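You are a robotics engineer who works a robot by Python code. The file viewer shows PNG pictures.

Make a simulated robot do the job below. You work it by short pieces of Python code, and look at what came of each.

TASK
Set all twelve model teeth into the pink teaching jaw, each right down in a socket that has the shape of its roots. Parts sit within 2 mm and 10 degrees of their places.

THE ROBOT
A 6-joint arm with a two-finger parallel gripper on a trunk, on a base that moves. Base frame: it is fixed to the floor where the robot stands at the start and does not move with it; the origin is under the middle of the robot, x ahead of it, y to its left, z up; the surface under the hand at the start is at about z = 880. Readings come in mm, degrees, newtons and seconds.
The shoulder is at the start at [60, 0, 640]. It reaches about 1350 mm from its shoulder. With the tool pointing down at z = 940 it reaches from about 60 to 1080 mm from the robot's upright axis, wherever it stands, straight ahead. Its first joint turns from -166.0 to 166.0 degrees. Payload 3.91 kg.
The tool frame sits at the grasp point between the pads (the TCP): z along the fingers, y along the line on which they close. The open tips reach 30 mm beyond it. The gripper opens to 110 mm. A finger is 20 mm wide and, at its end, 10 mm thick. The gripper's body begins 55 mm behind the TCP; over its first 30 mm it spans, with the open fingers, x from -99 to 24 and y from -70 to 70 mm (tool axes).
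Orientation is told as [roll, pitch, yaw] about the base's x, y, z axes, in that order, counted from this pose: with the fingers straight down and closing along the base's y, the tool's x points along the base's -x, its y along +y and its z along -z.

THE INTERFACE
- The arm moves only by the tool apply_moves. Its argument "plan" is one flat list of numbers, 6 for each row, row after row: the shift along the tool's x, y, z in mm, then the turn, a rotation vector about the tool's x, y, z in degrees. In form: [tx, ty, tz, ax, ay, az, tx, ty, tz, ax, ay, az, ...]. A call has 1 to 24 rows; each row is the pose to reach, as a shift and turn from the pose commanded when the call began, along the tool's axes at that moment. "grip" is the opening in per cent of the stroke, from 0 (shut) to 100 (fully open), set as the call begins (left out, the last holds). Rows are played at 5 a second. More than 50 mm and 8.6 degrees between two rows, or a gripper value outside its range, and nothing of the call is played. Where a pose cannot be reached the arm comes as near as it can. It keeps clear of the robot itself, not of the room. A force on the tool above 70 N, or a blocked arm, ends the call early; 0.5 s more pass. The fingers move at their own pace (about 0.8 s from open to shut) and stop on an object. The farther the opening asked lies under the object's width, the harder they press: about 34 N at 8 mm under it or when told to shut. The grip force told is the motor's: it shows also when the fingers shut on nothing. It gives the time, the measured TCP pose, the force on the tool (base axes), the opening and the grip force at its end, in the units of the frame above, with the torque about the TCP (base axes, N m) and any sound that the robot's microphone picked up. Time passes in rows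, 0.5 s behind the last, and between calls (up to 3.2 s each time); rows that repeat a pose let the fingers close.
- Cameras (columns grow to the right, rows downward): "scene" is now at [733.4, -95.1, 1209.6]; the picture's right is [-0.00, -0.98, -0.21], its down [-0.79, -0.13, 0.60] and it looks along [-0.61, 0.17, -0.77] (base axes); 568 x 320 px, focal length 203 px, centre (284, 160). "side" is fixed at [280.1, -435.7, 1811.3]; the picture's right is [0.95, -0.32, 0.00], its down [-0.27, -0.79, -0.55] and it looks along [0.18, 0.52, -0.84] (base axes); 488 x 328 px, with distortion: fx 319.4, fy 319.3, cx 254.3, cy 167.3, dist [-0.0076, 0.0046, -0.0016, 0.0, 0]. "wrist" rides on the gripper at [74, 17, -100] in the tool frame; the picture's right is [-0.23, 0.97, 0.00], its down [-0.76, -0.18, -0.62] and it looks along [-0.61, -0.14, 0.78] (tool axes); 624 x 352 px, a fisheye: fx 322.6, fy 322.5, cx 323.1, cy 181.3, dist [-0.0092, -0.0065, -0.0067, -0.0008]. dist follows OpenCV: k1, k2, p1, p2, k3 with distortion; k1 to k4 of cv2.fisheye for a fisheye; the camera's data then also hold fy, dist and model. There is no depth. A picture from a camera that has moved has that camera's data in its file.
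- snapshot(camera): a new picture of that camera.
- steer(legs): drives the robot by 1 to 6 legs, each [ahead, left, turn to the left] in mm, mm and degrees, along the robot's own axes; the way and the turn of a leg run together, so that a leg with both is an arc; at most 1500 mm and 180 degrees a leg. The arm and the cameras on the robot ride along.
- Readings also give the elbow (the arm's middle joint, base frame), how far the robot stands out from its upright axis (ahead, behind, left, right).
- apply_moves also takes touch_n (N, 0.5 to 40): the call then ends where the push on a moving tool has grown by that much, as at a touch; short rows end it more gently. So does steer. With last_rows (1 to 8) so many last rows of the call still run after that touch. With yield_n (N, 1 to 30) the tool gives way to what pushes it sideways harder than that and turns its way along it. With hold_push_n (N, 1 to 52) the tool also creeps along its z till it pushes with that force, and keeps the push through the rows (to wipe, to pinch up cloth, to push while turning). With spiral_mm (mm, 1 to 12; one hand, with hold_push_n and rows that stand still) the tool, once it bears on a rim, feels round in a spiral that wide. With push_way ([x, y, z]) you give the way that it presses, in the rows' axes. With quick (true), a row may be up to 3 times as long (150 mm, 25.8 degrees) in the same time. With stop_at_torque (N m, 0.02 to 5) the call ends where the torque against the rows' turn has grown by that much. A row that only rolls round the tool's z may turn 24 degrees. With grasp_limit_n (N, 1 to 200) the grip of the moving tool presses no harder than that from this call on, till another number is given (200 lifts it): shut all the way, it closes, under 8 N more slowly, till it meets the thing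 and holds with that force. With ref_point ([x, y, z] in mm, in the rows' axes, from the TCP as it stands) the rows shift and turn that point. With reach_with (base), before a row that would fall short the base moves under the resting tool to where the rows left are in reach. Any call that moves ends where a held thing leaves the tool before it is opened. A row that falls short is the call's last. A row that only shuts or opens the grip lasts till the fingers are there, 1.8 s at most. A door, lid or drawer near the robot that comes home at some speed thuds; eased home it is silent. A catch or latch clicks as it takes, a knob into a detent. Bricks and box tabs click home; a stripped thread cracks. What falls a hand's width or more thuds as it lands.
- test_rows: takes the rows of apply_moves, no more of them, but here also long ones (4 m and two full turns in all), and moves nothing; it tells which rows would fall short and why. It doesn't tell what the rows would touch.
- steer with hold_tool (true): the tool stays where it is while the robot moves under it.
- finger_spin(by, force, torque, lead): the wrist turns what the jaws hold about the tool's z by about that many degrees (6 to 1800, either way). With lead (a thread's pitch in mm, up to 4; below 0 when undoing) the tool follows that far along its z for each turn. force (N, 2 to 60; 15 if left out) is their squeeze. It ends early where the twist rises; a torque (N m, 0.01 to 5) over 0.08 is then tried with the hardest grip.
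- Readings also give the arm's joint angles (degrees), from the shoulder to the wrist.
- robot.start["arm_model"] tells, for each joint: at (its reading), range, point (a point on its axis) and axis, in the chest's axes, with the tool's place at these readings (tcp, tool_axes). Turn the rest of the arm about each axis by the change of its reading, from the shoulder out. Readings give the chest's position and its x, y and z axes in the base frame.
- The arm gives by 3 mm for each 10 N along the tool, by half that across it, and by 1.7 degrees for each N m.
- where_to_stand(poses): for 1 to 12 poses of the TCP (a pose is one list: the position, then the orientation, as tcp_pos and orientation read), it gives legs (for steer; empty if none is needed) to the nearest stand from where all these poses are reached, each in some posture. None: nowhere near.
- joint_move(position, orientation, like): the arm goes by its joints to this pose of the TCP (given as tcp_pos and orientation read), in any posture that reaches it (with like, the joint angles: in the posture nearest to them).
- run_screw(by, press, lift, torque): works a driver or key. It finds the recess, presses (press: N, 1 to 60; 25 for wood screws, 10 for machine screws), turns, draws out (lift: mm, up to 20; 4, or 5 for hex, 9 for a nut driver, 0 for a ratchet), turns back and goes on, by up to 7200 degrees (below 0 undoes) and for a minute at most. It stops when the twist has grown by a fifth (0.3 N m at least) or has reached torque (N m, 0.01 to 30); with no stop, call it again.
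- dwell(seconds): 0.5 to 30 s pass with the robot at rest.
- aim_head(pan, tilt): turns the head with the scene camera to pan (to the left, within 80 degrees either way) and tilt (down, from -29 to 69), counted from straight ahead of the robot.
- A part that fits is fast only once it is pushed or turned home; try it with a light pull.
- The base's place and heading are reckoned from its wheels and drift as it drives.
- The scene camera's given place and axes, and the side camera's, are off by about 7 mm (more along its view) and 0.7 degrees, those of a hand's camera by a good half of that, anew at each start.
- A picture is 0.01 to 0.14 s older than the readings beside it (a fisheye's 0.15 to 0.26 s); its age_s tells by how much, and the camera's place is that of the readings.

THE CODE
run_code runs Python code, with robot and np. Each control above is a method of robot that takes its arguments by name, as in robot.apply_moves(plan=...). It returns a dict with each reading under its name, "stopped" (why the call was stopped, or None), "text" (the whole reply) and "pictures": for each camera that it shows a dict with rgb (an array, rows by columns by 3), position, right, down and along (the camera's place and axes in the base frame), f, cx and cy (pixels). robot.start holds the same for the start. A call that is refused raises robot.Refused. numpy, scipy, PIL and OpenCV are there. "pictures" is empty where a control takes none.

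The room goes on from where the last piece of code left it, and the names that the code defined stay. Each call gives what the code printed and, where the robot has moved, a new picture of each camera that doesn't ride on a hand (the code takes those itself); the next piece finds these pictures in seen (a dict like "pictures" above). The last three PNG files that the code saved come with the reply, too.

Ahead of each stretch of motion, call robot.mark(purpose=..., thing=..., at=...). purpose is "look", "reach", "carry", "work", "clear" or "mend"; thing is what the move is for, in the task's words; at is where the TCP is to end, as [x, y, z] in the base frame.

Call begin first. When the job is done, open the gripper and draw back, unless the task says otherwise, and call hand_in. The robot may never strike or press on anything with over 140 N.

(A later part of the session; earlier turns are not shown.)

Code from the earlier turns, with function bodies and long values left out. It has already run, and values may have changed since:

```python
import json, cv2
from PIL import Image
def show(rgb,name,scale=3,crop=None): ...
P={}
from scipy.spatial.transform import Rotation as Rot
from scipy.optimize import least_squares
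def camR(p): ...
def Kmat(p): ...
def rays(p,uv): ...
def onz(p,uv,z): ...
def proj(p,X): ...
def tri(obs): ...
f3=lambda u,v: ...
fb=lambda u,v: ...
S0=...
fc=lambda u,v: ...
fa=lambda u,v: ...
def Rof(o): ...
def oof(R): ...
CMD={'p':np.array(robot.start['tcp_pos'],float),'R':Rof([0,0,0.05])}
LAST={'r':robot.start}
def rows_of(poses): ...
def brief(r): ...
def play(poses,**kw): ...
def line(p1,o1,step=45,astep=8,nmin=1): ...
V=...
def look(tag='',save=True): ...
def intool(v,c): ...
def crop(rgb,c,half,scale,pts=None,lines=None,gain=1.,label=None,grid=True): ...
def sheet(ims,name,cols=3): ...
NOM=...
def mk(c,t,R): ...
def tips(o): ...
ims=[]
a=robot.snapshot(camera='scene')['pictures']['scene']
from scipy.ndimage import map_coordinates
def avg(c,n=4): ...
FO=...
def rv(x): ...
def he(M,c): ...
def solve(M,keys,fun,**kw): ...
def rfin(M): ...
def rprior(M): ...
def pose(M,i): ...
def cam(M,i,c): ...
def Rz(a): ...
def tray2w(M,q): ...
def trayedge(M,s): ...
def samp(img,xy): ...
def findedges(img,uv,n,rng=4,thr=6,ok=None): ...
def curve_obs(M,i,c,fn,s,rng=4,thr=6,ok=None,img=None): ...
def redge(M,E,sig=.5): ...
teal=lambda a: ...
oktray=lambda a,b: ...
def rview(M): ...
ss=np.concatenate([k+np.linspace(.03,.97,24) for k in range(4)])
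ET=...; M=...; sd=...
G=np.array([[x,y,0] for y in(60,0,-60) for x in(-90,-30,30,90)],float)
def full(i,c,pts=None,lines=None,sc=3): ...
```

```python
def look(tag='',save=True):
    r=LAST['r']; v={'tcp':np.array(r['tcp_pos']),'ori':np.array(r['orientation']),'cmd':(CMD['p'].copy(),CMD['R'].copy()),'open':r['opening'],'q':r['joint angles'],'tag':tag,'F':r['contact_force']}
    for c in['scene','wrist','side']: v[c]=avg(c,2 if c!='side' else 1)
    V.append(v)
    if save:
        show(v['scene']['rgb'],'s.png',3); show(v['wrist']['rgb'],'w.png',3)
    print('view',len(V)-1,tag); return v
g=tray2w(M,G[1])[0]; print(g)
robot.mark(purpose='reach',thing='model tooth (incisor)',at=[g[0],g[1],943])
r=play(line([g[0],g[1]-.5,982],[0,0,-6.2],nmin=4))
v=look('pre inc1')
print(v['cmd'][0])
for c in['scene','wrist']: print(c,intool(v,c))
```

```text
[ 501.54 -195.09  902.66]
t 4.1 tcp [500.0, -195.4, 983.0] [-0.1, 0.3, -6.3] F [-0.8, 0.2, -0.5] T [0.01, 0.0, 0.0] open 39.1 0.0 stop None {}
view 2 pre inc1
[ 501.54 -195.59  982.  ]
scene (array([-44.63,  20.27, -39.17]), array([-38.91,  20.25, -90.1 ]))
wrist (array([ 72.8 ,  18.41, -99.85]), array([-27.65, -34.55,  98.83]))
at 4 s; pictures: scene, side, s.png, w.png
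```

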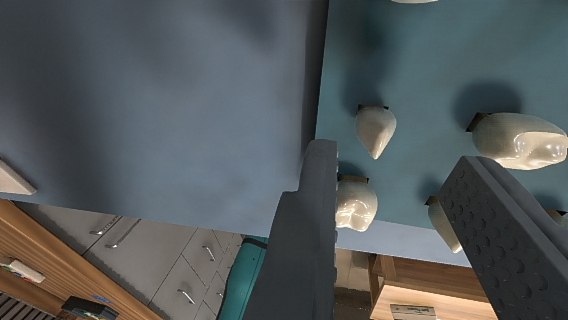

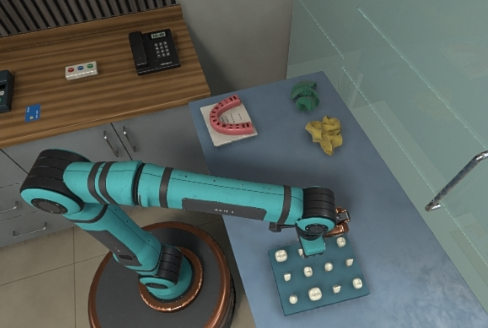

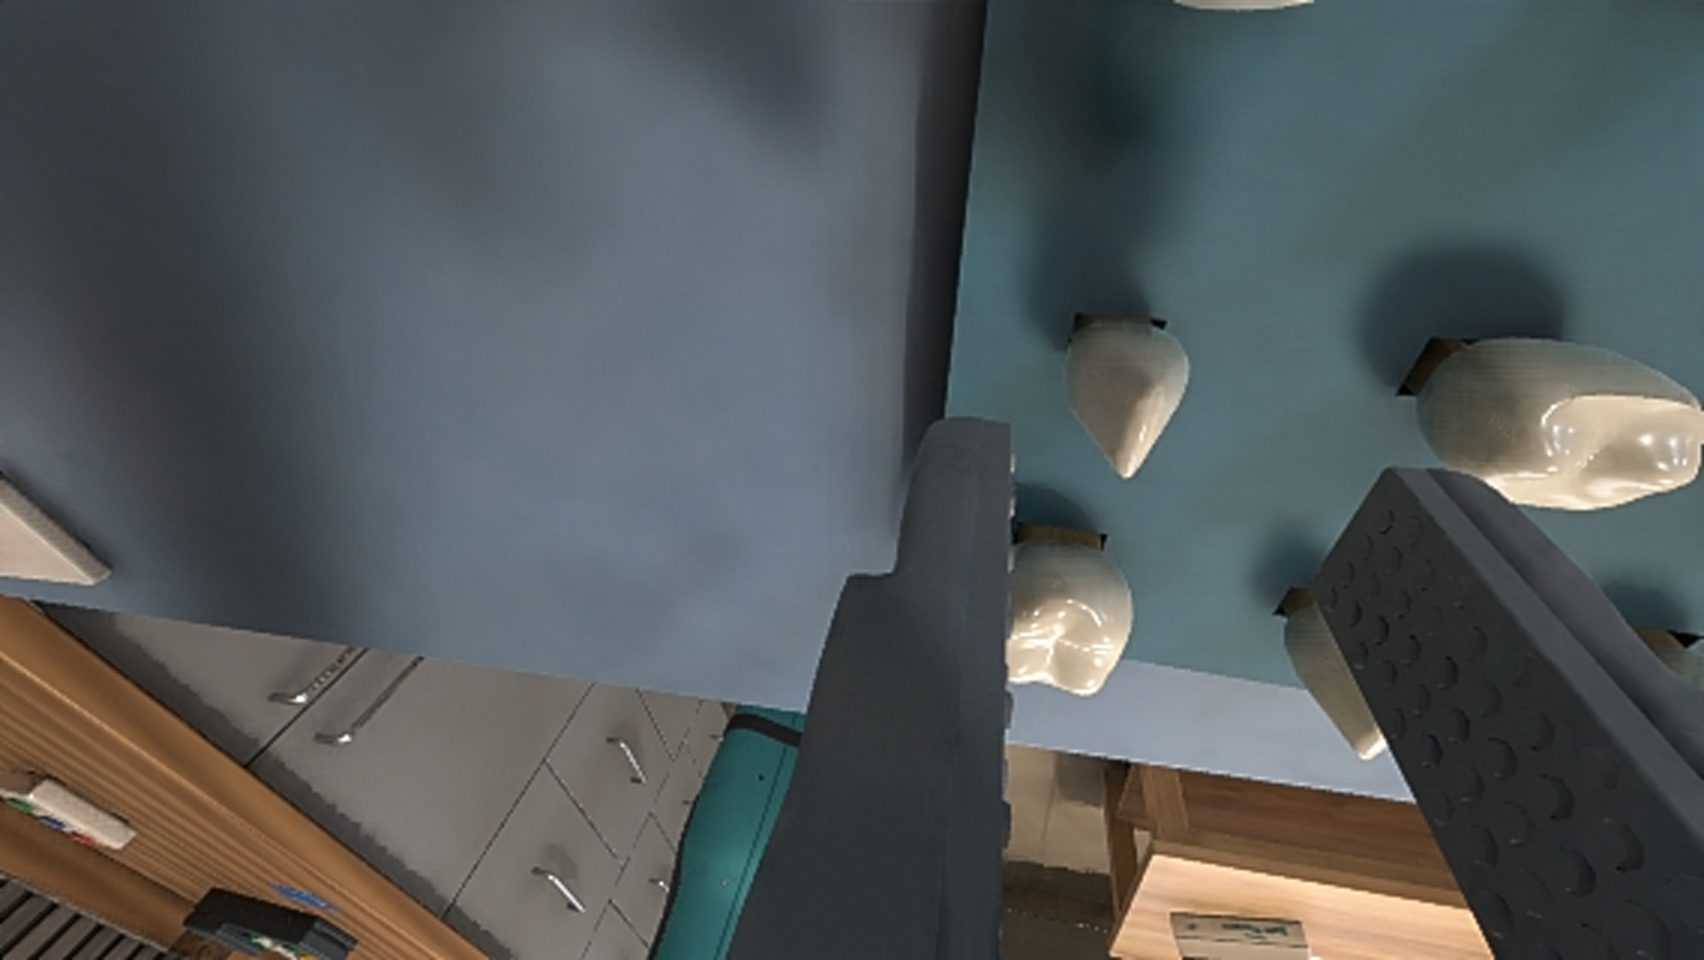

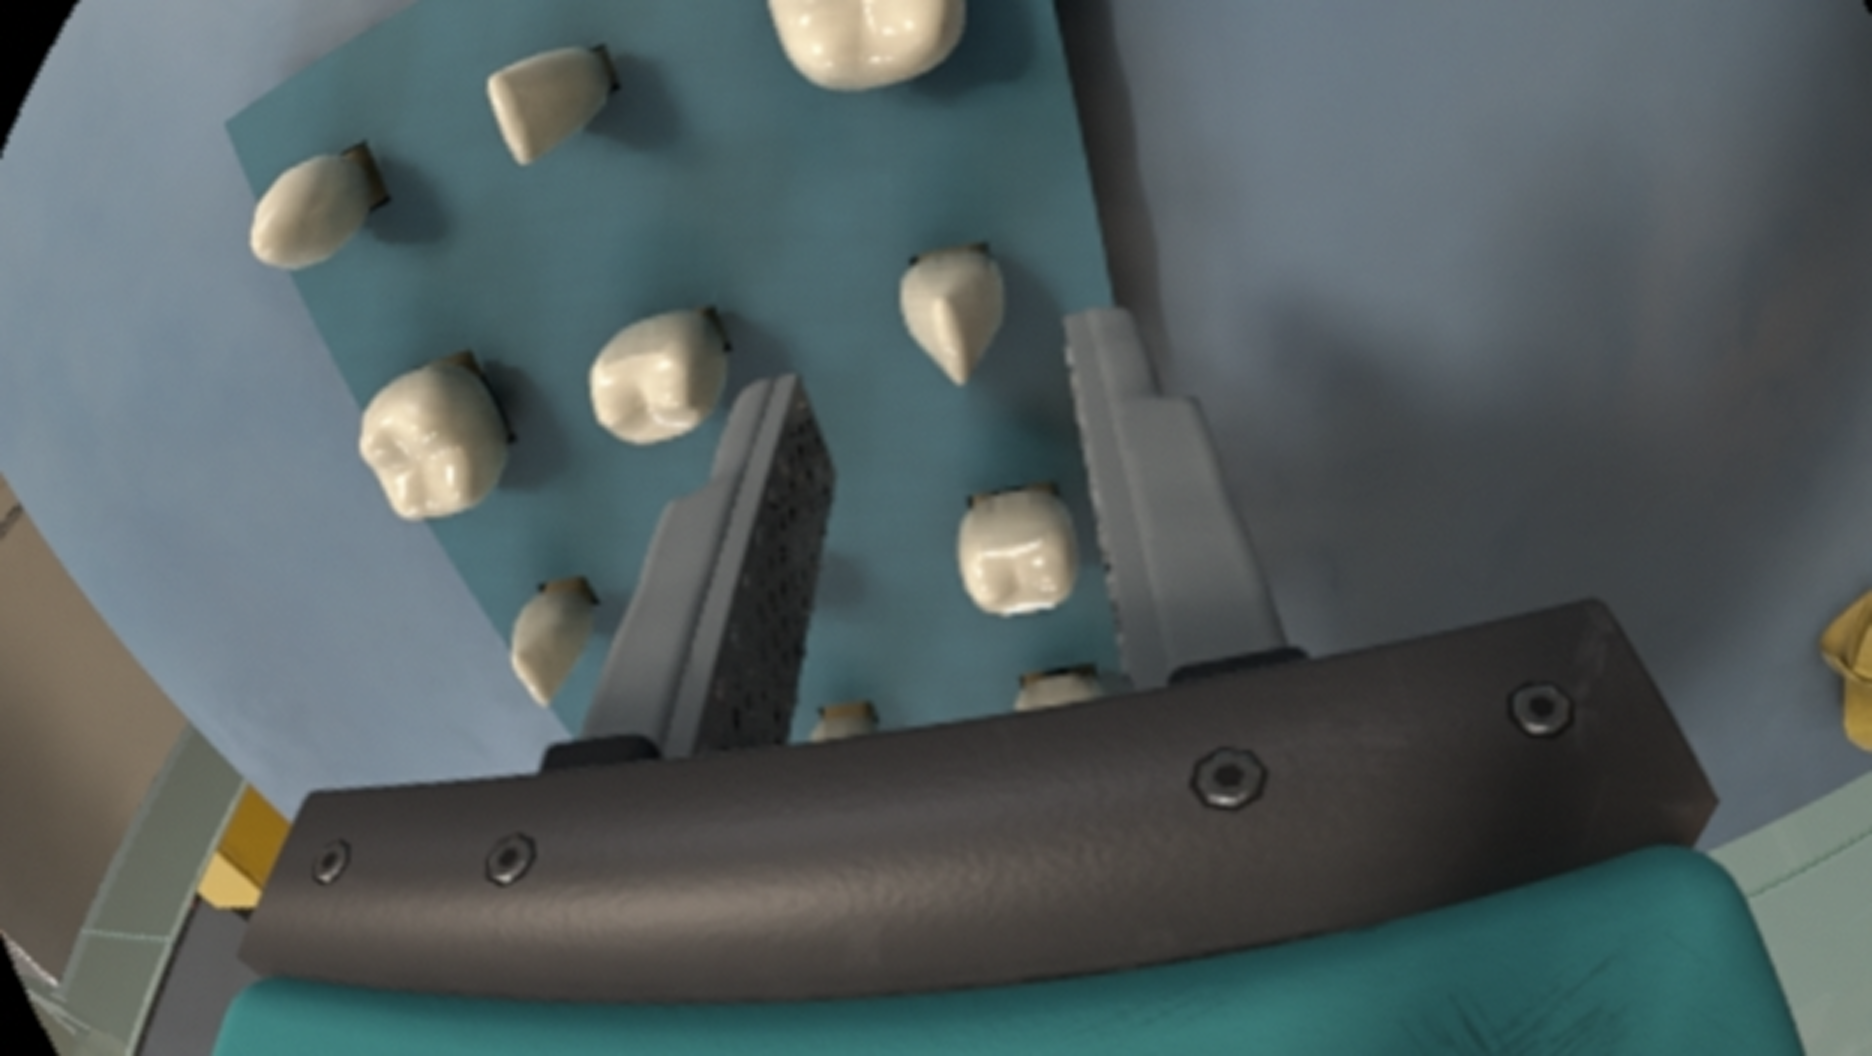

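```python
def spose(v):
    R=camR(v['scene'])@NOM['scene'][1].T; return v['scene']['position']-R@NOM['scene'][0],R
def pose(M,i):
    v=V[i]
    if 'sp' not in v: v['sp']=spose(v)
    d=M.get('v%d'%i,np.zeros(6)); return v['sp'][0]+d[:3], rv(d[3:])@v['sp'][1]
for i in range(3): M['v%d'%i]=np.zeros(6)
for it in range(3):
    ET=[curve_obs(M,i,c,trayedge,ss,[4,2,1.5][it],8,oktray) for i in(0,1,2) for c in NOM]
    M,sd,s=solve(M,['scene','wrist','fin','tray','v0','v1','v2'],lambda M:np.r_[rfin(M),rprior(M),rview(M),redge(M,ET),(M['tray'][4:]-[240,180])/.2],loss='soft_l1')
    print([len(e['s']) for e in ET],np.std(redge(M,ET))*.5)
for k in sd: print(k,M[k],sd[k])
for i,v in enumerate(V): print(i,'cmd',v['cmd'][0],oof(v['cmd'][1]),'tcp',v['tcp']-v['cmd'][0],v['ori'],'scene',v['sp'][0]-v['cmd'][0],oof(v['sp'][1]))
ims=[]
for i,c,k in [(2,'scene',1),(2,'wrist',1),(2,'wrist',4),(2,'wrist',10),(2,'wrist',8),(2,'scene',5),(2,'wrist',9),(1,'scene',4)]:
    p=cam(M,i,c); ims.append(crop(V[i][c]['rgb'],proj(p,tray2w(M,G[k]+[0,0,18]))[0],30,8,pts=proj(p,tray2w(M,[G[k]+[0,0,z] for z in(0,10,20,30)])),gain=1.3))
sheet(ims,'a.png',4)
```

```text
[58, 30, 25, 33, 6, 25] 0.26863823808469584
[59, 30, 25, 36, 5, 24] 0.2225958884104527
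[58, 30, 25, 36, 5, 24] 0.19066892706029046
scene [-4.98  5.2   3.44 -0.24 -0.44 -0.01] [0.27 0.21 0.4  0.12 0.14 0.1 ]
wrist [-4.32  4.41  2.11  0.13  0.1   0.09] [0.4  0.42 0.52 0.14 0.12 0.11]
fin [ 9.63 29.98  0.53] [0.08 0.3  0.13]
tray [ 524.8  -257.71  902.86   -6.19  239.97  180.11] [0.5  0.46 0.74 0.13 0.19 0.21]
v0 [-0.09 -0.2  -0.45  0.03 -0.    0.  ] [0.4  0.45 0.62 0.08 0.07 0.07]
v1 [ 0.07 -0.01 -0.15  0.03 -0.03 -0.01] [0.39 0.37 0.48 0.08 0.07 0.07]
v2 [ 0.02  0.2   1.78 -0.02  0.03  0.01] [0.38 0.39 0.6  0.08 0.08 0.07]
0 cmd [ 689.4 -115.2 1171. ] [0.   0.   0.05] tcp [0. 0. 0.] [0.  0.  0.1] scene [ 0.2  -0.04 -0.38] [0.01 0.03 0.07]
1 cmd [ 505. -198. 1060.] [ 0.   0.  -5.8] tcp [-0.3  1.2 -0.1] [-0.1  0.1 -5.8] scene [-0.45  1.23  0.39] [-0.11  0.07 -5.77]
2 cmd [ 501.54 -195.59  982.  ] [ 0.   0.  -6.2] tcp [-1.54  0.19  1.  ] [-0.1  0.3 -6.3] scene [-0.57  0.25  1.03] [-0.09  0.13 -6.27]
at 4 s; pictures: a.png
```

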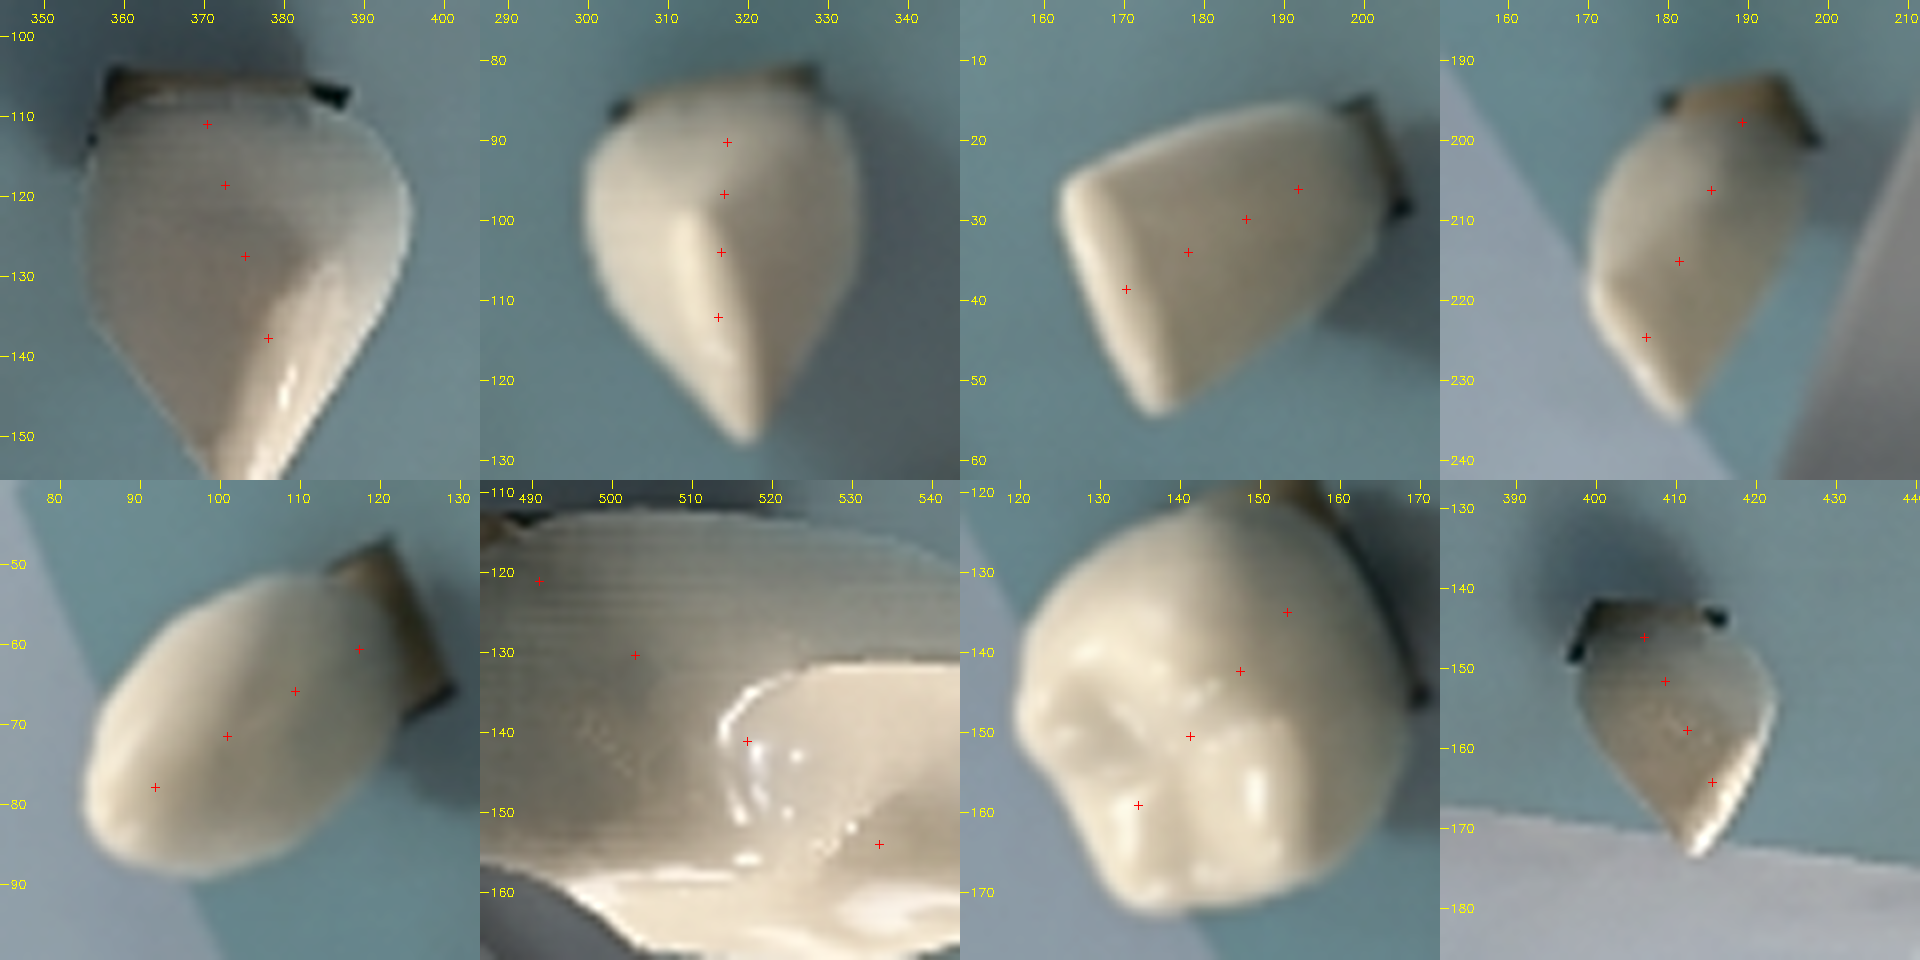

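```python
TYPE=['M','I','P','P','I','P','C','I','C','M','I','P']
from scipy.interpolate import PchipInterpolator, CubicSpline
TK=np.array([0,.17,.35,.55,.75,.92,1.]); TT=np.r_[np.linspace(0,.9,13),.95,1]
BAS=CubicSpline(TK,np.eye(7),bc_type='natural')(TT)
PH=np.linspace(0,2*np.pi,36,endpoint=False)
def ring(a,b,e,z,ph=PH):
    c,s_=np.cos(ph),np.sin(ph); cx=np.sign(c)*np.abs(c)**(2/e); sy=np.sign(s_)*np.abs(s_)**(2/e)
    a,b,z=[np.atleast_1d(q)[:,None] for q in(a,b,z)]
    return np.stack([a*cx,b*sy,z+0*cx],-1).reshape(-1,3)
def crown(q): return ring(BAS@q[:7],BAS@q[7:14],q[14],6+TT*(q[15]-6))
M['cI']=np.array([4,5.5,7,8,8,8,7.5, 6,8,8.5,7,4,2,.7, 2.5,35.])
M['cC']=np.array([6,8,9,9,7,4,1, 7,9,10,9,6,3,1, 2.2,36.])
M['cP']=np.array([7,9,10,10,10,8,6, 9,12,13,13,12,10,8, 2.6,31.])
M['cM']=np.array([12,15,16,16,15,14,11, 11,14,15,15,14,12,10, 3.,29.])
C0={k:M[k].copy() for k in('cI','cC','cP','cM')}
for k in range(12): M['t%d'%k]=np.zeros(5)
def tooth_tray(k):
    def f(M):
        d=M['t%d'%k]; return tray2w(M,crown(M['c'+TYPE[k]])@rv(d[2:]).T+G[k]+[d[0],d[1],0])
    return f
def fingermask(c,o,uv,mar=3):
    p=cam(M,None,c); bad=np.zeros(len(uv),bool)
    for sy in(1,-1):
        for z0,z1,th in[(30,10,10.5),(10,-28 if c=='scene' else -55,14)]:
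            X=np.array([[x,sy*(o/2+y),z] for x in(-10,10) for y in(0,th) for z in np.linspace(z0,z1,5)])
            h=cv2.convexHull(proj(p,X).astype(np.float32))
            bad|=np.array([cv2.pointPolygonTest(h,(float(u),float(w)),True)>-mar for u,w in uv],bool)
    if c=='wrist': bad|=(uv[:,1]>np.interp(uv[:,0],[100,270,400,535],[260,243,222,195]))&(uv[:,0]>80)&(uv[:,0]<575)
    return bad
warm=lambda a:a[0]>a[2]-3
oktooth=lambda a,b: warm(a) and b[2]>b[0]+6
def sil_obs(M,i,c,fn,rng=3,ok=oktooth,zsel=None,tool=False,nmax=40,thr=6):
    p=cam(M,None if tool else i,c); X=fn(M)
    if ((X-p['position'])@p['along']).min()<15: return None
    uv=proj(p,X); hi=cv2.convexHull(uv.astype(np.float32),returnPoints=False).ravel(); h=uv[np.r_[hi,hi[0]]]
    seg=np.diff(h,axis=0); L=np.linalg.norm(seg,axis=1); cs=np.r_[0,np.cumsum(L)]
    t=np.linspace(0,cs[-1],int(min(nmax,cs[-1]/2.5)),endpoint=False); j=np.searchsorted(cs,t,side='right')-1
    q=h[j]+seg[j]*((t-cs[j])/L[j])[:,None]; n=np.c_[seg[j,1],-seg[j,0]]/L[j][:,None]
    n*=np.sign(((q-uv.mean(0))*n).sum(1))[:,None]
    keep=~fingermask(c,V[i]['open'],q)
    if zsel is not None: keep&=zsel(hi[j])&zsel(np.r_[hi,hi[0]][j+1])
    q,n=q[keep],n[keep]
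    if len(q)==0: return None
    k,e=findedges(V[i][c]['rgb'],q,n,rng,thr,ok)
    if len(k)<3: return None
    return dict(i=i,c=c,fn=fn,uv=e,n=n[k],tool=tool)
def rsil(M,S,sig=.5):
    out=[];cc={};xx={}
    for e in S:
        kk=(None if e['tool'] else e['i'],e['c'])
        if kk not in cc: cc[kk]=cam(M,*kk)
        if id(e['fn']) not in xx: xx[id(e['fn'])]=e['fn'](M)
        uv=proj(cc[kk],xx[id(e['fn'])]); out.append(((uv@e['n'].T).max(0)-(e['uv']*e['n']).sum(1))/sig)
    return np.concatenate(out)
def hull(p,X):
    h=cv2.convexHull(proj(p,X).astype(np.float32)).reshape(-1,2); return np.r_[h,h[:1]]
TF=[tooth_tray(k) for k in range(12)]
import time; t0=time.time()
for ty in 'ICPM':
    ks=[k for k in range(12) if TYPE[k]==ty]
    for it in range(2):
        S=[sil_obs(M,i,c,TF[k],[4,2][it],zsel=lambda j:j>=36) for k in ks for i in(0,1,2) for c in NOM]; S=[e for e in S if e]
        def fun(M):
            d=M['c'+ty]-C0['c'+ty]
            return np.r_[rsil(M,S),d/np.r_[[2]*14,.5,3],np.diff(d[:7],2)/.7,np.diff(d[7:14],2)/.7,np.concatenate([M['t%d'%k]/[.5,.5,2,2,3] for k in ks])]
        M,sd,s=solve(M,['c'+ty]+['t%d'%k for k in ks],fun,loss='soft_l1',max_nfev=12)
    q=M['c'+ty]; print(ty,len(S),np.std(rsil(M,S))*.5,'\n z',6+TK*(q[15]-6),'\n a',q[:7],'\n b',q[7:14],q[14:]); 
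    for k in ks: print('  ',k,M['t%d'%k])
print(time.time()-t0)
ims=[]
for i,c,k in [(2,'scene',1),(2,'wrist',1),(2,'wrist',4),(2,'wrist',10),(2,'wrist',8),(1,'scene',5),(2,'wrist',9),(1,'scene',4)]:
    p=cam(M,i,c); ims.append(crop(V[i][c]['rgb'],proj(p,tray2w(M,G[k]+[0,0,20]))[0],34,7,lines=[hull(p,TF[k](M))],gain=1.3))
sheet(ims,'a.png',4)
```

```text
I 16 0.5092500416005221 
 z [ 6.   10.63 15.54 20.99 26.44 31.07 33.25] 
 a [6.53 7.55 8.29 7.98 8.06 8.3  7.98] 
 b [8.32 9.46 9.15 8.05 5.06 3.13 1.54] [ 2.66 33.25]
   1 [ 0.08  0.03  0.14 -1.49  3.12]
   4 [ 0.23  0.08 -1.16 -0.47  0.95]
   7 [ 0.12  0.04  0.26 -0.92  0.29]
   10 [-0.23 -0.14 -0.42  0.08 -0.4 ]
C 7 0.43032613980962037 
 z [ 6.   11.13 16.56 22.6  28.64 33.77 36.18] 
 a [ 9.01 10.09 10.5  10.1   7.55  3.82  0.37] 
 b [ 8.05 10.18 11.26 10.48  7.38  4.    1.72] [ 1.89 36.18]
   6 [-0.17  0.16  1.37 -0.21 -1.41]
   8 [-0.22  0.04  0.93  0.89  0.35]
P 14 0.3972646129002648 
 z [ 6.   10.07 14.37 19.15 23.94 28.   29.91] 
 a [ 8.69  9.85 10.44 10.25  9.97  7.34  5.39] 
 b [10.05 12.25 12.6  12.53 11.54  9.79  8.87] [ 2.79 29.91]
   2 [ 0.06  0.03  0.09 -1.27 -0.13]
   3 [-0.04 -0.05  0.17 -0.51 -0.5 ]
   5 [ 0.    0.32  0.9  -0.27 -1.15]
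   11 [ 0.04 -0.15 -0.06 -0.06 -1.22]
M 8 0.4925422332498526 
 z [ 6.    9.9  14.02 18.6  23.18 27.08 28.91] 
 a [13.41 15.67 16.2  16.45 14.54 12.77 10.95] 
 b [11.13 14.11 15.14 15.18 14.05 11.84  9.75] [ 2.95 28.91]
   0 [-0.25  0.04  0.51  0.92  1.92]
   9 [-0.    0.06 -0.83 -0.17 -0.04]
7.588727712631226
at 4 s; pictures: a.png
```

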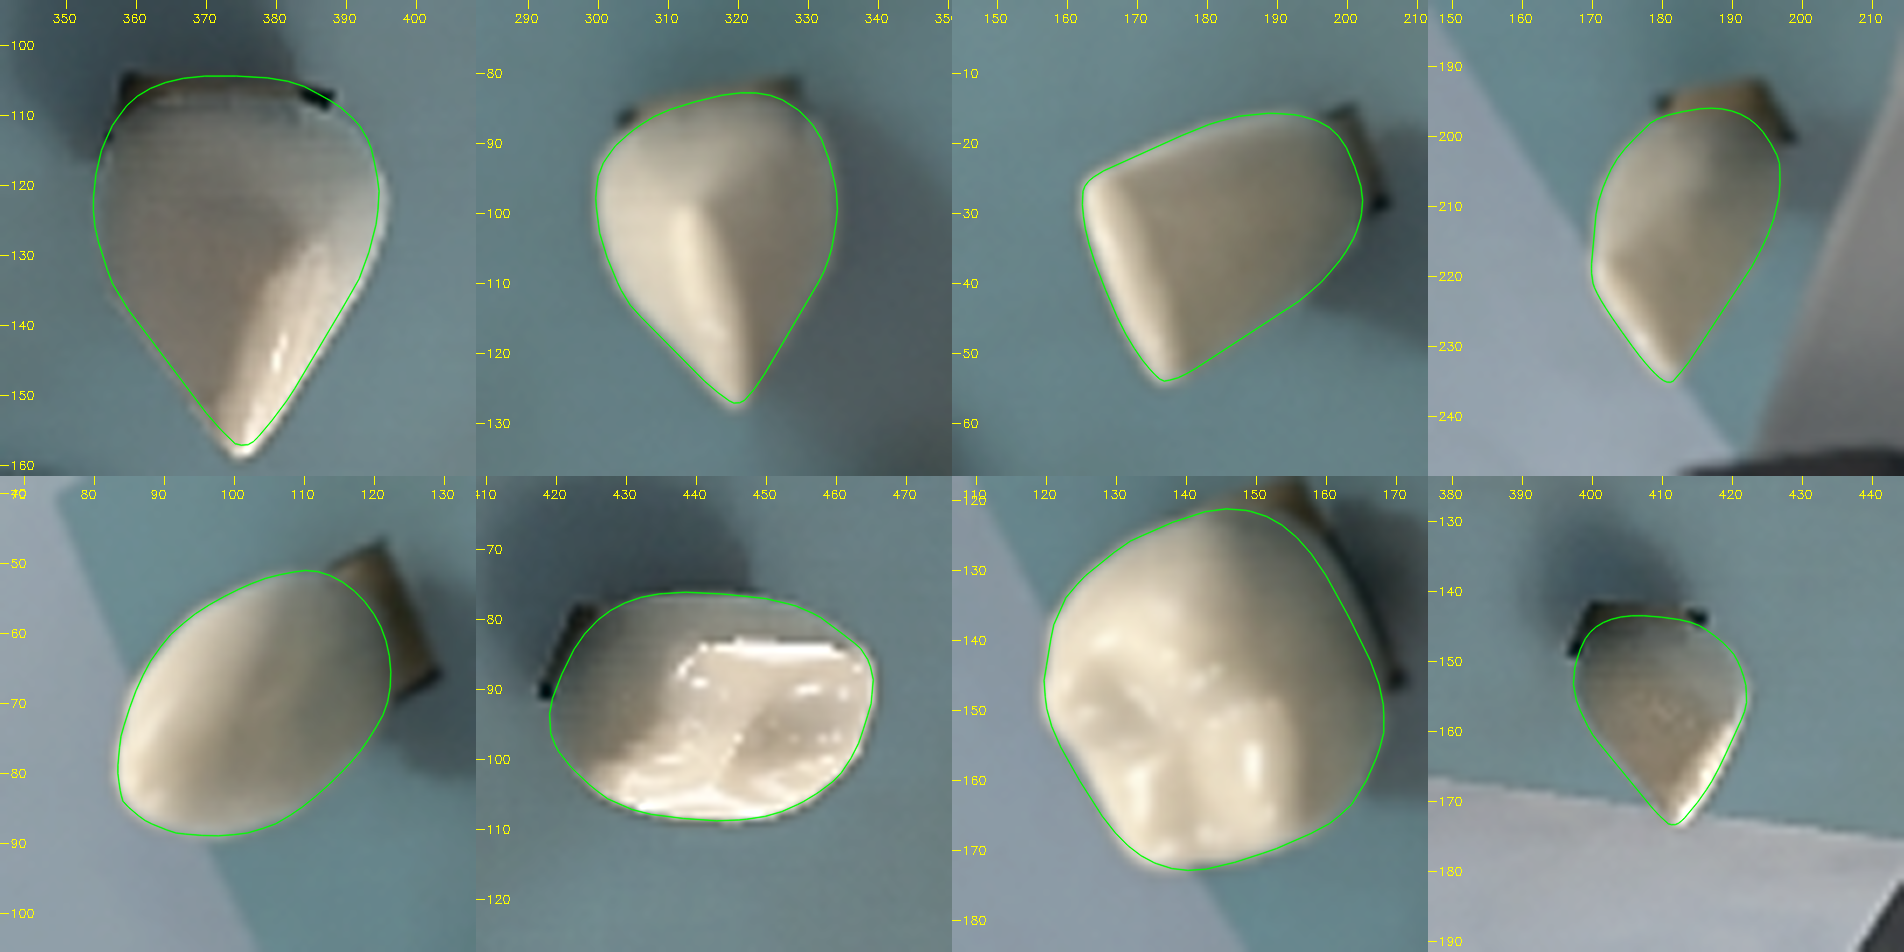

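```python
p=CMD['p']+[.3,.3,0]; p[2]=937.8
r=play(line(p,[0,0,-6.0],nmin=4),grip=28)
v=look('at inc1',save=False)
r=play([(CMD['p'],CMD['R'])],grip=0,grasp_limit_n=25)
print(r['text'])
v=look('grip inc1')
```

```text
t 5.3 tcp [499.6, -194.2, 938.0] [0.0, 0.4, -6.3] F [0.3, -0.4, -0.2] T [-0.01, 0.02, -0.05] open 31.2 0.1 stop None {}
view 3 at inc1
t 6.6 tcp [499.4, -194.1, 938.5] [0.0, 0.1, -6.0] F [-0.1, 0.0, 0.1] T [-0.01, 0.01, 0.04] open 16.7 20.1 stop None {'mean force': [0.08, -0.1, -0.17]}
clock: 6.6
tcp_pos: [499.4, -194.1, 938.5]
orientation: [0.0, 0.1, -6.0]
contact_force: [-0.1, 0.0, 0.1]
mean force: [0.08, -0.1, -0.17]
torque: [-0.01, 0.01, 0.04]
opening: 16.7
grip_force: 20.1
joint angles: [23.9, -10.6, 0.0, 114.4, 0.0, 76.2, -17.9]
elbow: [2.0, 26.5, 1232.5]
joints allow a turn about the tool's z of: [190.0, -150.0]
robot x, y, heading: [-4.1, -3.0, -0.0]
stands out: [607.0, 305.0, 305.0, 305.0]
chest position: [61.4, 0.6, 639.5]
chest axes: [[1.0, 0.0, -0.002], [0.0, 1.0, 0.0005], [0.002, -0.0005, 1.0]]
head pan, tilt: [12.2, 37.7]
view 4 grip inc1
at 7 s; pictures: scene, side, s.png, w.png
```

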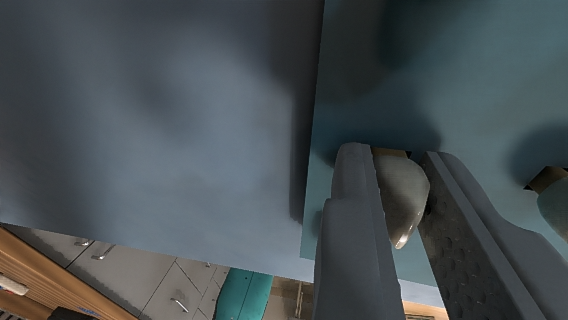

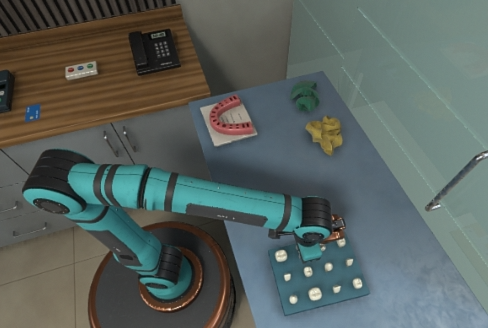

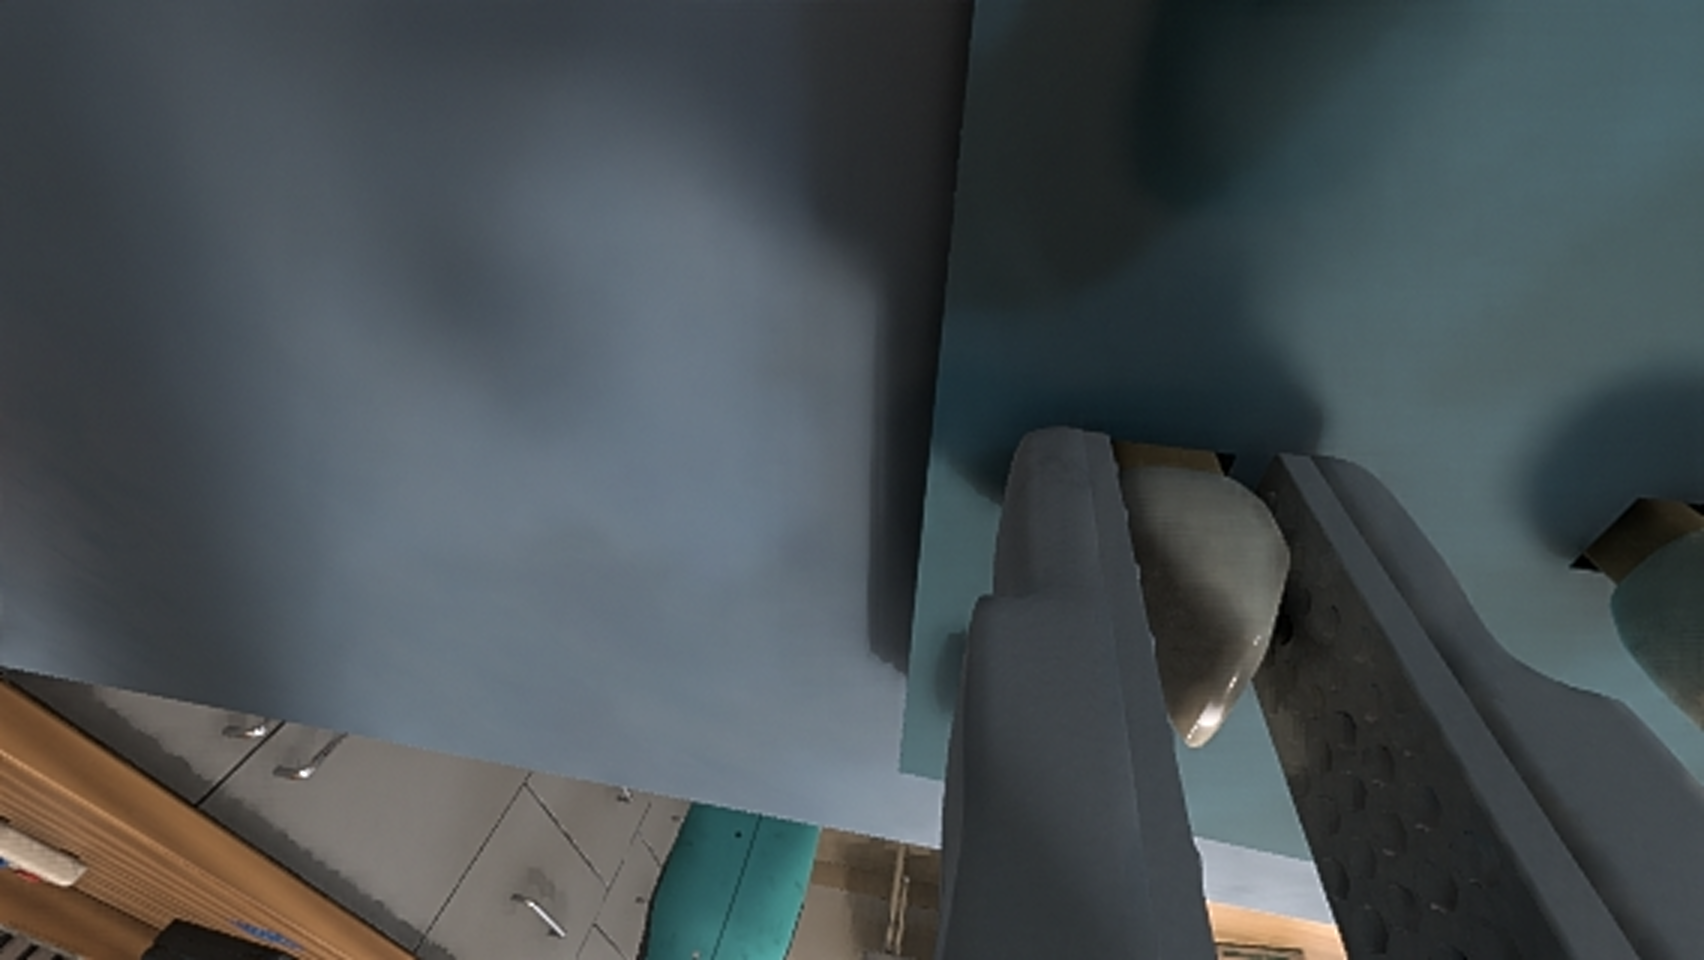

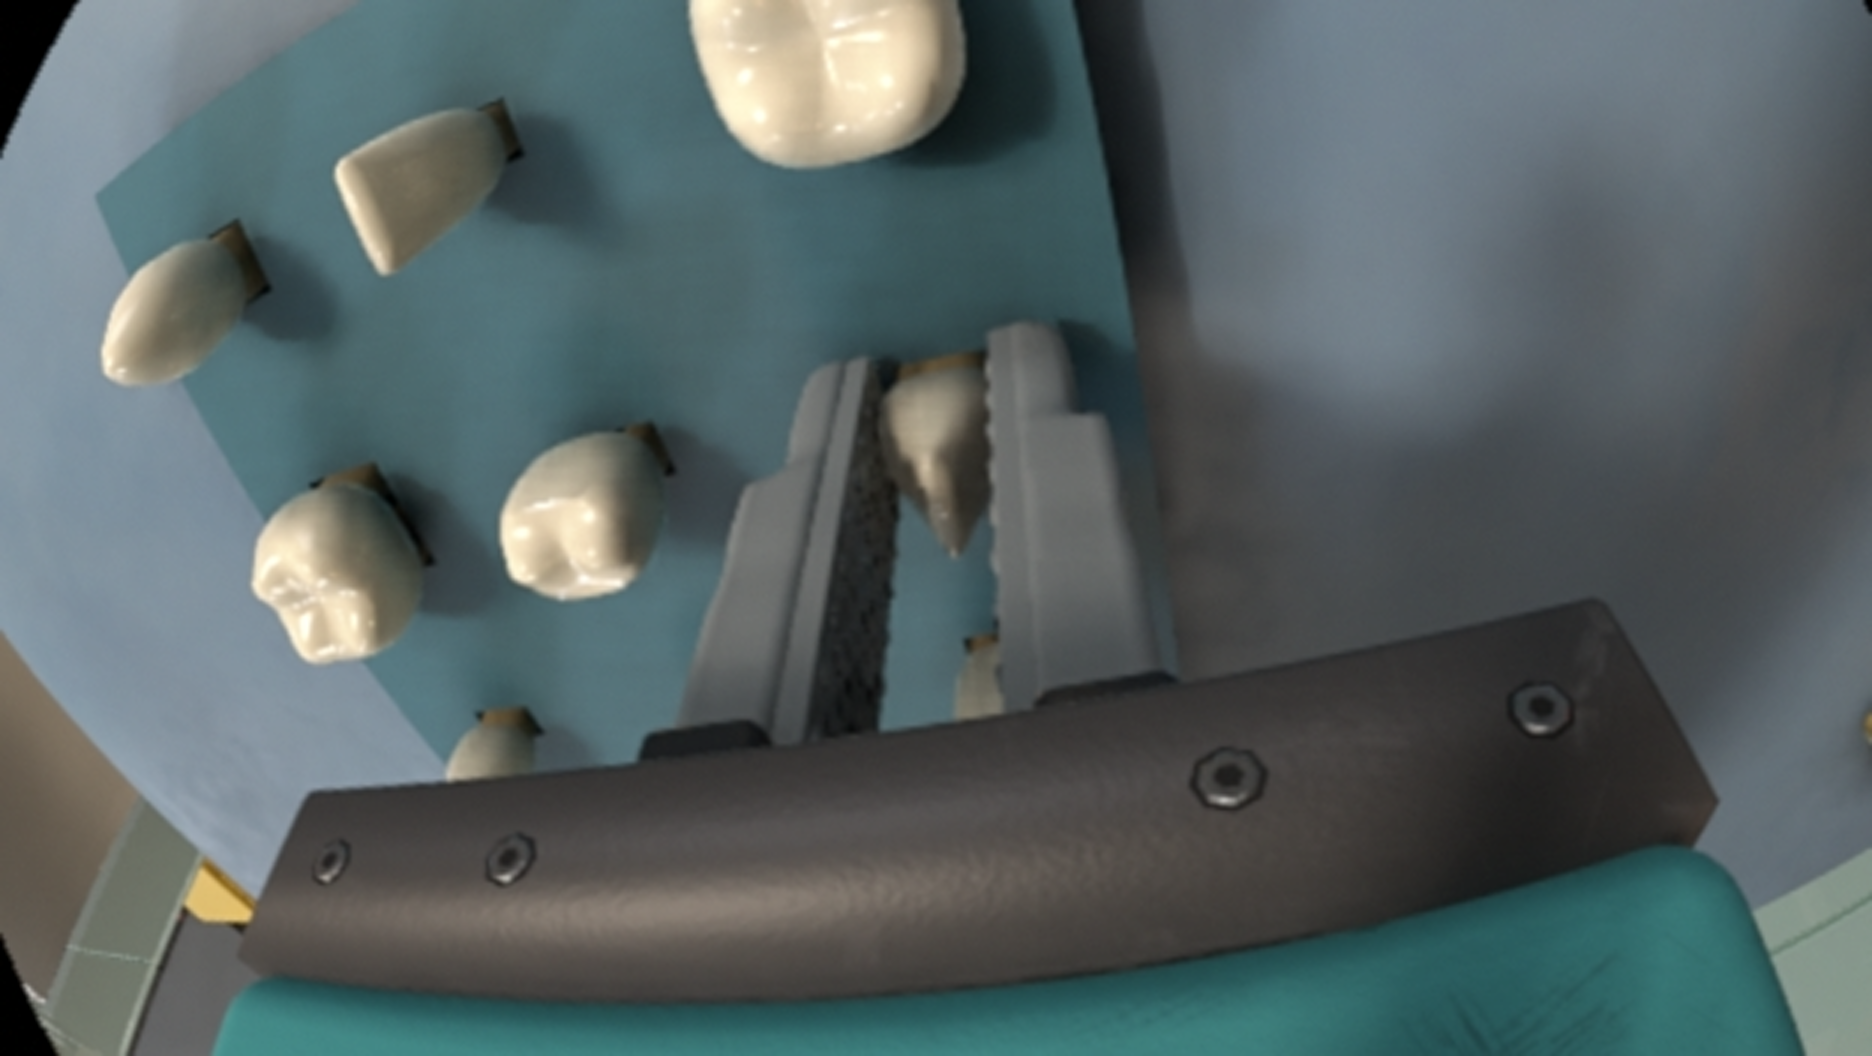

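```python
M['side']=np.zeros(6)
def cam(M,i,c):
    if c=='side': return mk(c,P['side']['position']+M['side'][:3],rv(M['side'][3:])@camR(P['side']))
    if i is None: return mk(c,*he(M,c))
    p,R=pose(M,i); t,Q=he(M,c); return mk(c,p+R@t,R@Q)
for i in (3,4): M['v%d'%i]=np.zeros(6)
for it in range(3):
    ET=[curve_obs(M,i,c,trayedge,ss,[4,2,1.5][it],8,oktray) for i in range(5) for c in NOM]+[curve_obs(M,0,'side',trayedge,ss,[4,2,1.5][it],8,oktray)]
    M,sd,s=solve(M,['scene','wrist','side','fin','tray','v0','v1','v2','v3','v4'],lambda M:np.r_[rfin(M),rprior(M),rview(M),redge(M,ET),M['side']/[7,7,7,.6,.6,.6]],loss='soft_l1')
    print([len(e['s']) for e in ET],np.std(redge(M,ET))*.5)
for k in sd: print(k,M[k],sd[k])
for i,v in enumerate(V): print(i,'cmd',v['cmd'][0],oof(v['cmd'][1]),'tcp',v['tcp']-v['cmd'][0],v['ori'],'scene',v['sp'][0]-v['cmd'][0],oof(v['sp'][1]))
fs=lambda u,v:((u+.5)/16-.5+190,(v+.5)/16-.5+85)
SS=[(716,202),(655,228),(572,262),(496,311),(425,369),(376,436),(366,503),(393,570),(453,620),(548,652),(655,662),(760,662),(857,654),(927,641)]
J0=[]
for a,b in zip(S0,SS):
    X,e=tri([(cam(M,0,'scene'),fb(*a)),(cam(M,1,'side'),fs(*b))]); J0.append(X); print(X,e)
J0=np.array(J0)
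print(onz(cam(M,1,'side'),[fs(158,368),fs(390,975),fs(1078,780)],888))
```

```text
[58, 29, 25, 34, 6, 24, 2, 24, 9, 24, 64] 0.4058133084391209
[59, 30, 25, 36, 6, 24, 2, 24, 10, 24, 82] 0.3237309072148526
[58, 30, 25, 36, 6, 24, 2, 24, 10, 24, 83] 0.2779461044013826
scene [-5.09  5.42  3.32 -0.14 -0.46 -0.  ] [0.28 0.21 0.4  0.11 0.14 0.1 ]
wrist [-4.11  4.54  1.73  0.21  0.12  0.05] [0.37 0.37 0.55 0.12 0.09 0.11]
side [  0.63   5.04 -12.63   0.16  -0.12  -0.26] [5.21 5.97 3.94 0.38 0.34 0.19]
fin [ 9.67 29.97  0.63] [0.09 0.3  0.15]
tray [ 524.82 -258.17  902.53   -6.16  240.31  180.77] [0.4  0.41 0.79 0.12 0.6  0.49]
v0 [ 0.08 -0.   -0.32  0.06 -0.02  0.02] [0.46 0.43 0.57 0.09 0.07 0.07]
v1 [ 0.13 -0.01 -0.27  0.01 -0.02  0.  ] [0.37 0.32 0.45 0.07 0.07 0.07]
v2 [ 0.15  0.07  1.49 -0.03  0.02  0.  ] [0.33 0.28 0.57 0.08 0.08 0.07]
v3 [-0.16  0.04  0.97 -0.03  0.02 -0.  ] [0.33 0.29 0.59 0.09 0.08 0.07]
v4 [-0.22 -0.12 -0.59 -0.01  0.   -0.02] [0.33 0.28 0.56 0.07 0.07 0.07]
0 cmd [ 689.4 -115.2 1171. ] [0.   0.   0.05] tcp [0. 0. 0.] [0.  0.  0.1] scene [ 0.2  -0.04 -0.38] [0.01 0.03 0.07]
1 cmd [ 505. -198. 1060.] [ 0.   0.  -5.8] tcp [-0.3  1.2 -0.1] [-0.1  0.1 -5.8] scene [-0.45  1.23  0.39] [-0.11  0.07 -5.77]
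2 cmd [ 501.54 -195.59  982.  ] [ 0.   0.  -6.2] tcp [-1.54  0.19  1.  ] [-0.1  0.3 -6.3] scene [-0.57  0.25  1.03] [-0.09  0.13 -6.27]
3 cmd [ 501.84 -195.29  937.8 ] [ 0.  0. -6.] tcp [-2.24  1.09  0.2 ] [ 0.   0.4 -6.3] scene [-0.94  0.18  0.71] [-0.05  0.25 -6.27]
4 cmd [ 501.84 -195.29  937.8 ] [ 0.  0. -6.] tcp [-2.44  1.19  0.7 ] [ 0.   0.1 -6. ] scene [-1.11  0.3   1.25] [-0.01  0.06 -5.9 ]
[504.31 442.48 922.89] [array([1.9, 0.2]), array([ 0.2, -0.7])]
[488.08 439.27 922.81] [array([1.9, 0.1]), array([ 0.2, -0.8])]
[466.57 436.71 921.27] [array([1.9, 0.1]), array([ 0.2, -0.8])]
[444.68 425.6  922.78] [array([1.8, 0. ]), array([ 0.2, -0.8])]
[423.97 413.83 922.09] [array([ 1.7, -0. ]), array([ 0.1, -0.8])]
[407.74 398.33 920.95] [array([ 1.7, -0. ]), array([ 0.1, -0.9])]
[399.76 377.39 922.33] [array([ 1.5, -0.1]), array([ 0.1, -0.8])]
[400.33 356.22 921.98] [array([ 1.6, -0.1]), array([ 0.1, -0.8])]
[409.24 337.54 922.04] [array([ 1.7, -0.1]), array([ 0.1, -0.9])]
[426.6  320.41 922.84] [array([ 1.5, -0.1]), array([ 0.1, -0.8])]
[448.17 308.79 923.44] [array([ 1.4, -0. ]), array([ 0.1, -0.7])]
[470.46 301.2  923.47] [array([ 1.5, -0. ]), array([ 0.1, -0.8])]
[491.89 296.8  922.99] [array([1.6, 0. ]), array([ 0.1, -0.8])]
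[507.91 295.15 922.97] [array([1.6, 0. ]), array([ 0.1, -0.7])]
[[366.71 464.07 888.  ]
 [371.53 267.43 888.  ]
 [535.02 269.95 888.  ]]
at 7 s; pictures: none, as the robot has not moved
```

```python
def bez(a,b,c,n=20):
    t=np.linspace(0,1,n)[:,None]; return (1-t)**2*a+2*t*(1-t)*b+t**2*c
def arch(p1,o1,zup,ztop,zdown,r0=70,r1=70,vmax=47,acc=11,amax=8.2):
    """straight up to zup, round over at ztop, straight down from zdown to p1"""
    p0=CMD['p'].copy(); p1=np.array(p1,float); d=(p1-p0)*[1,1,0]; D=np.linalg.norm(d); u=d/D
    r0=min(r0,D/2); r1=min(r1,D/2)
    at=lambda p,z:np.array([p[0],p[1],z])
    C=np.vstack([[p0],bez(at(p0,zup),at(p0,ztop),at(p0,ztop)+u*r0),bez(at(p1,ztop)-u*r1,at(p1,ztop),at(p1,zdown)),[p1]])
    cs=np.r_[0,np.cumsum(np.linalg.norm(np.diff(C,axis=0),axis=1)+1e-9)]; L=cs[-1]
    Ra=CMD['R']; w=Rot.from_matrix(Ra.T@Rof(o1)).as_rotvec()
    s0=zup-p0[2]; s1=L-(zdown-p1[2])
    for n in range(4,49):
        i=np.arange(n); vv=np.minimum(np.minimum((i+.5)*acc,(n-i-.5)*acc),vmax)
        if vv.sum()<L: continue
        s_=np.cumsum(vv)*L/vv.sum(); f=np.clip((s_-s0)/(s1-s0),0,1)
        if np.diff(np.r_[0,f]).max()*np.degrees(np.linalg.norm(w))<=amax: break
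    return [(np.array([np.interp(x,cs,C[:,k]) for k in range(3)]),Ra@Rot.from_rotvec(w*g).as_matrix()) for x,g in zip(s_,f)]
ps=arch([408,352,1055],[0,0,62],972,1060,1055,r0=90,r1=40)
print(len(ps)); print(robot.test_rows(plan=rows_of(ps))['text'])
robot.mark(purpose='carry',thing='model tooth (incisor)',at=[400,377,956])
r=play(ps)
v=look('way in, inc1')
```

```text
18
every row is in reach
t 11.4 tcp [405.9, 354.5, 1054.0] [-0.2, 0.3, 61.8] F [0.0, 0.8, -1.2] T [-0.01, 0.05, -0.04] open 16.7 20.9 stop None {}
view 5 way in, inc1
at 11 s; pictures: scene, side, s.png, w.png
```

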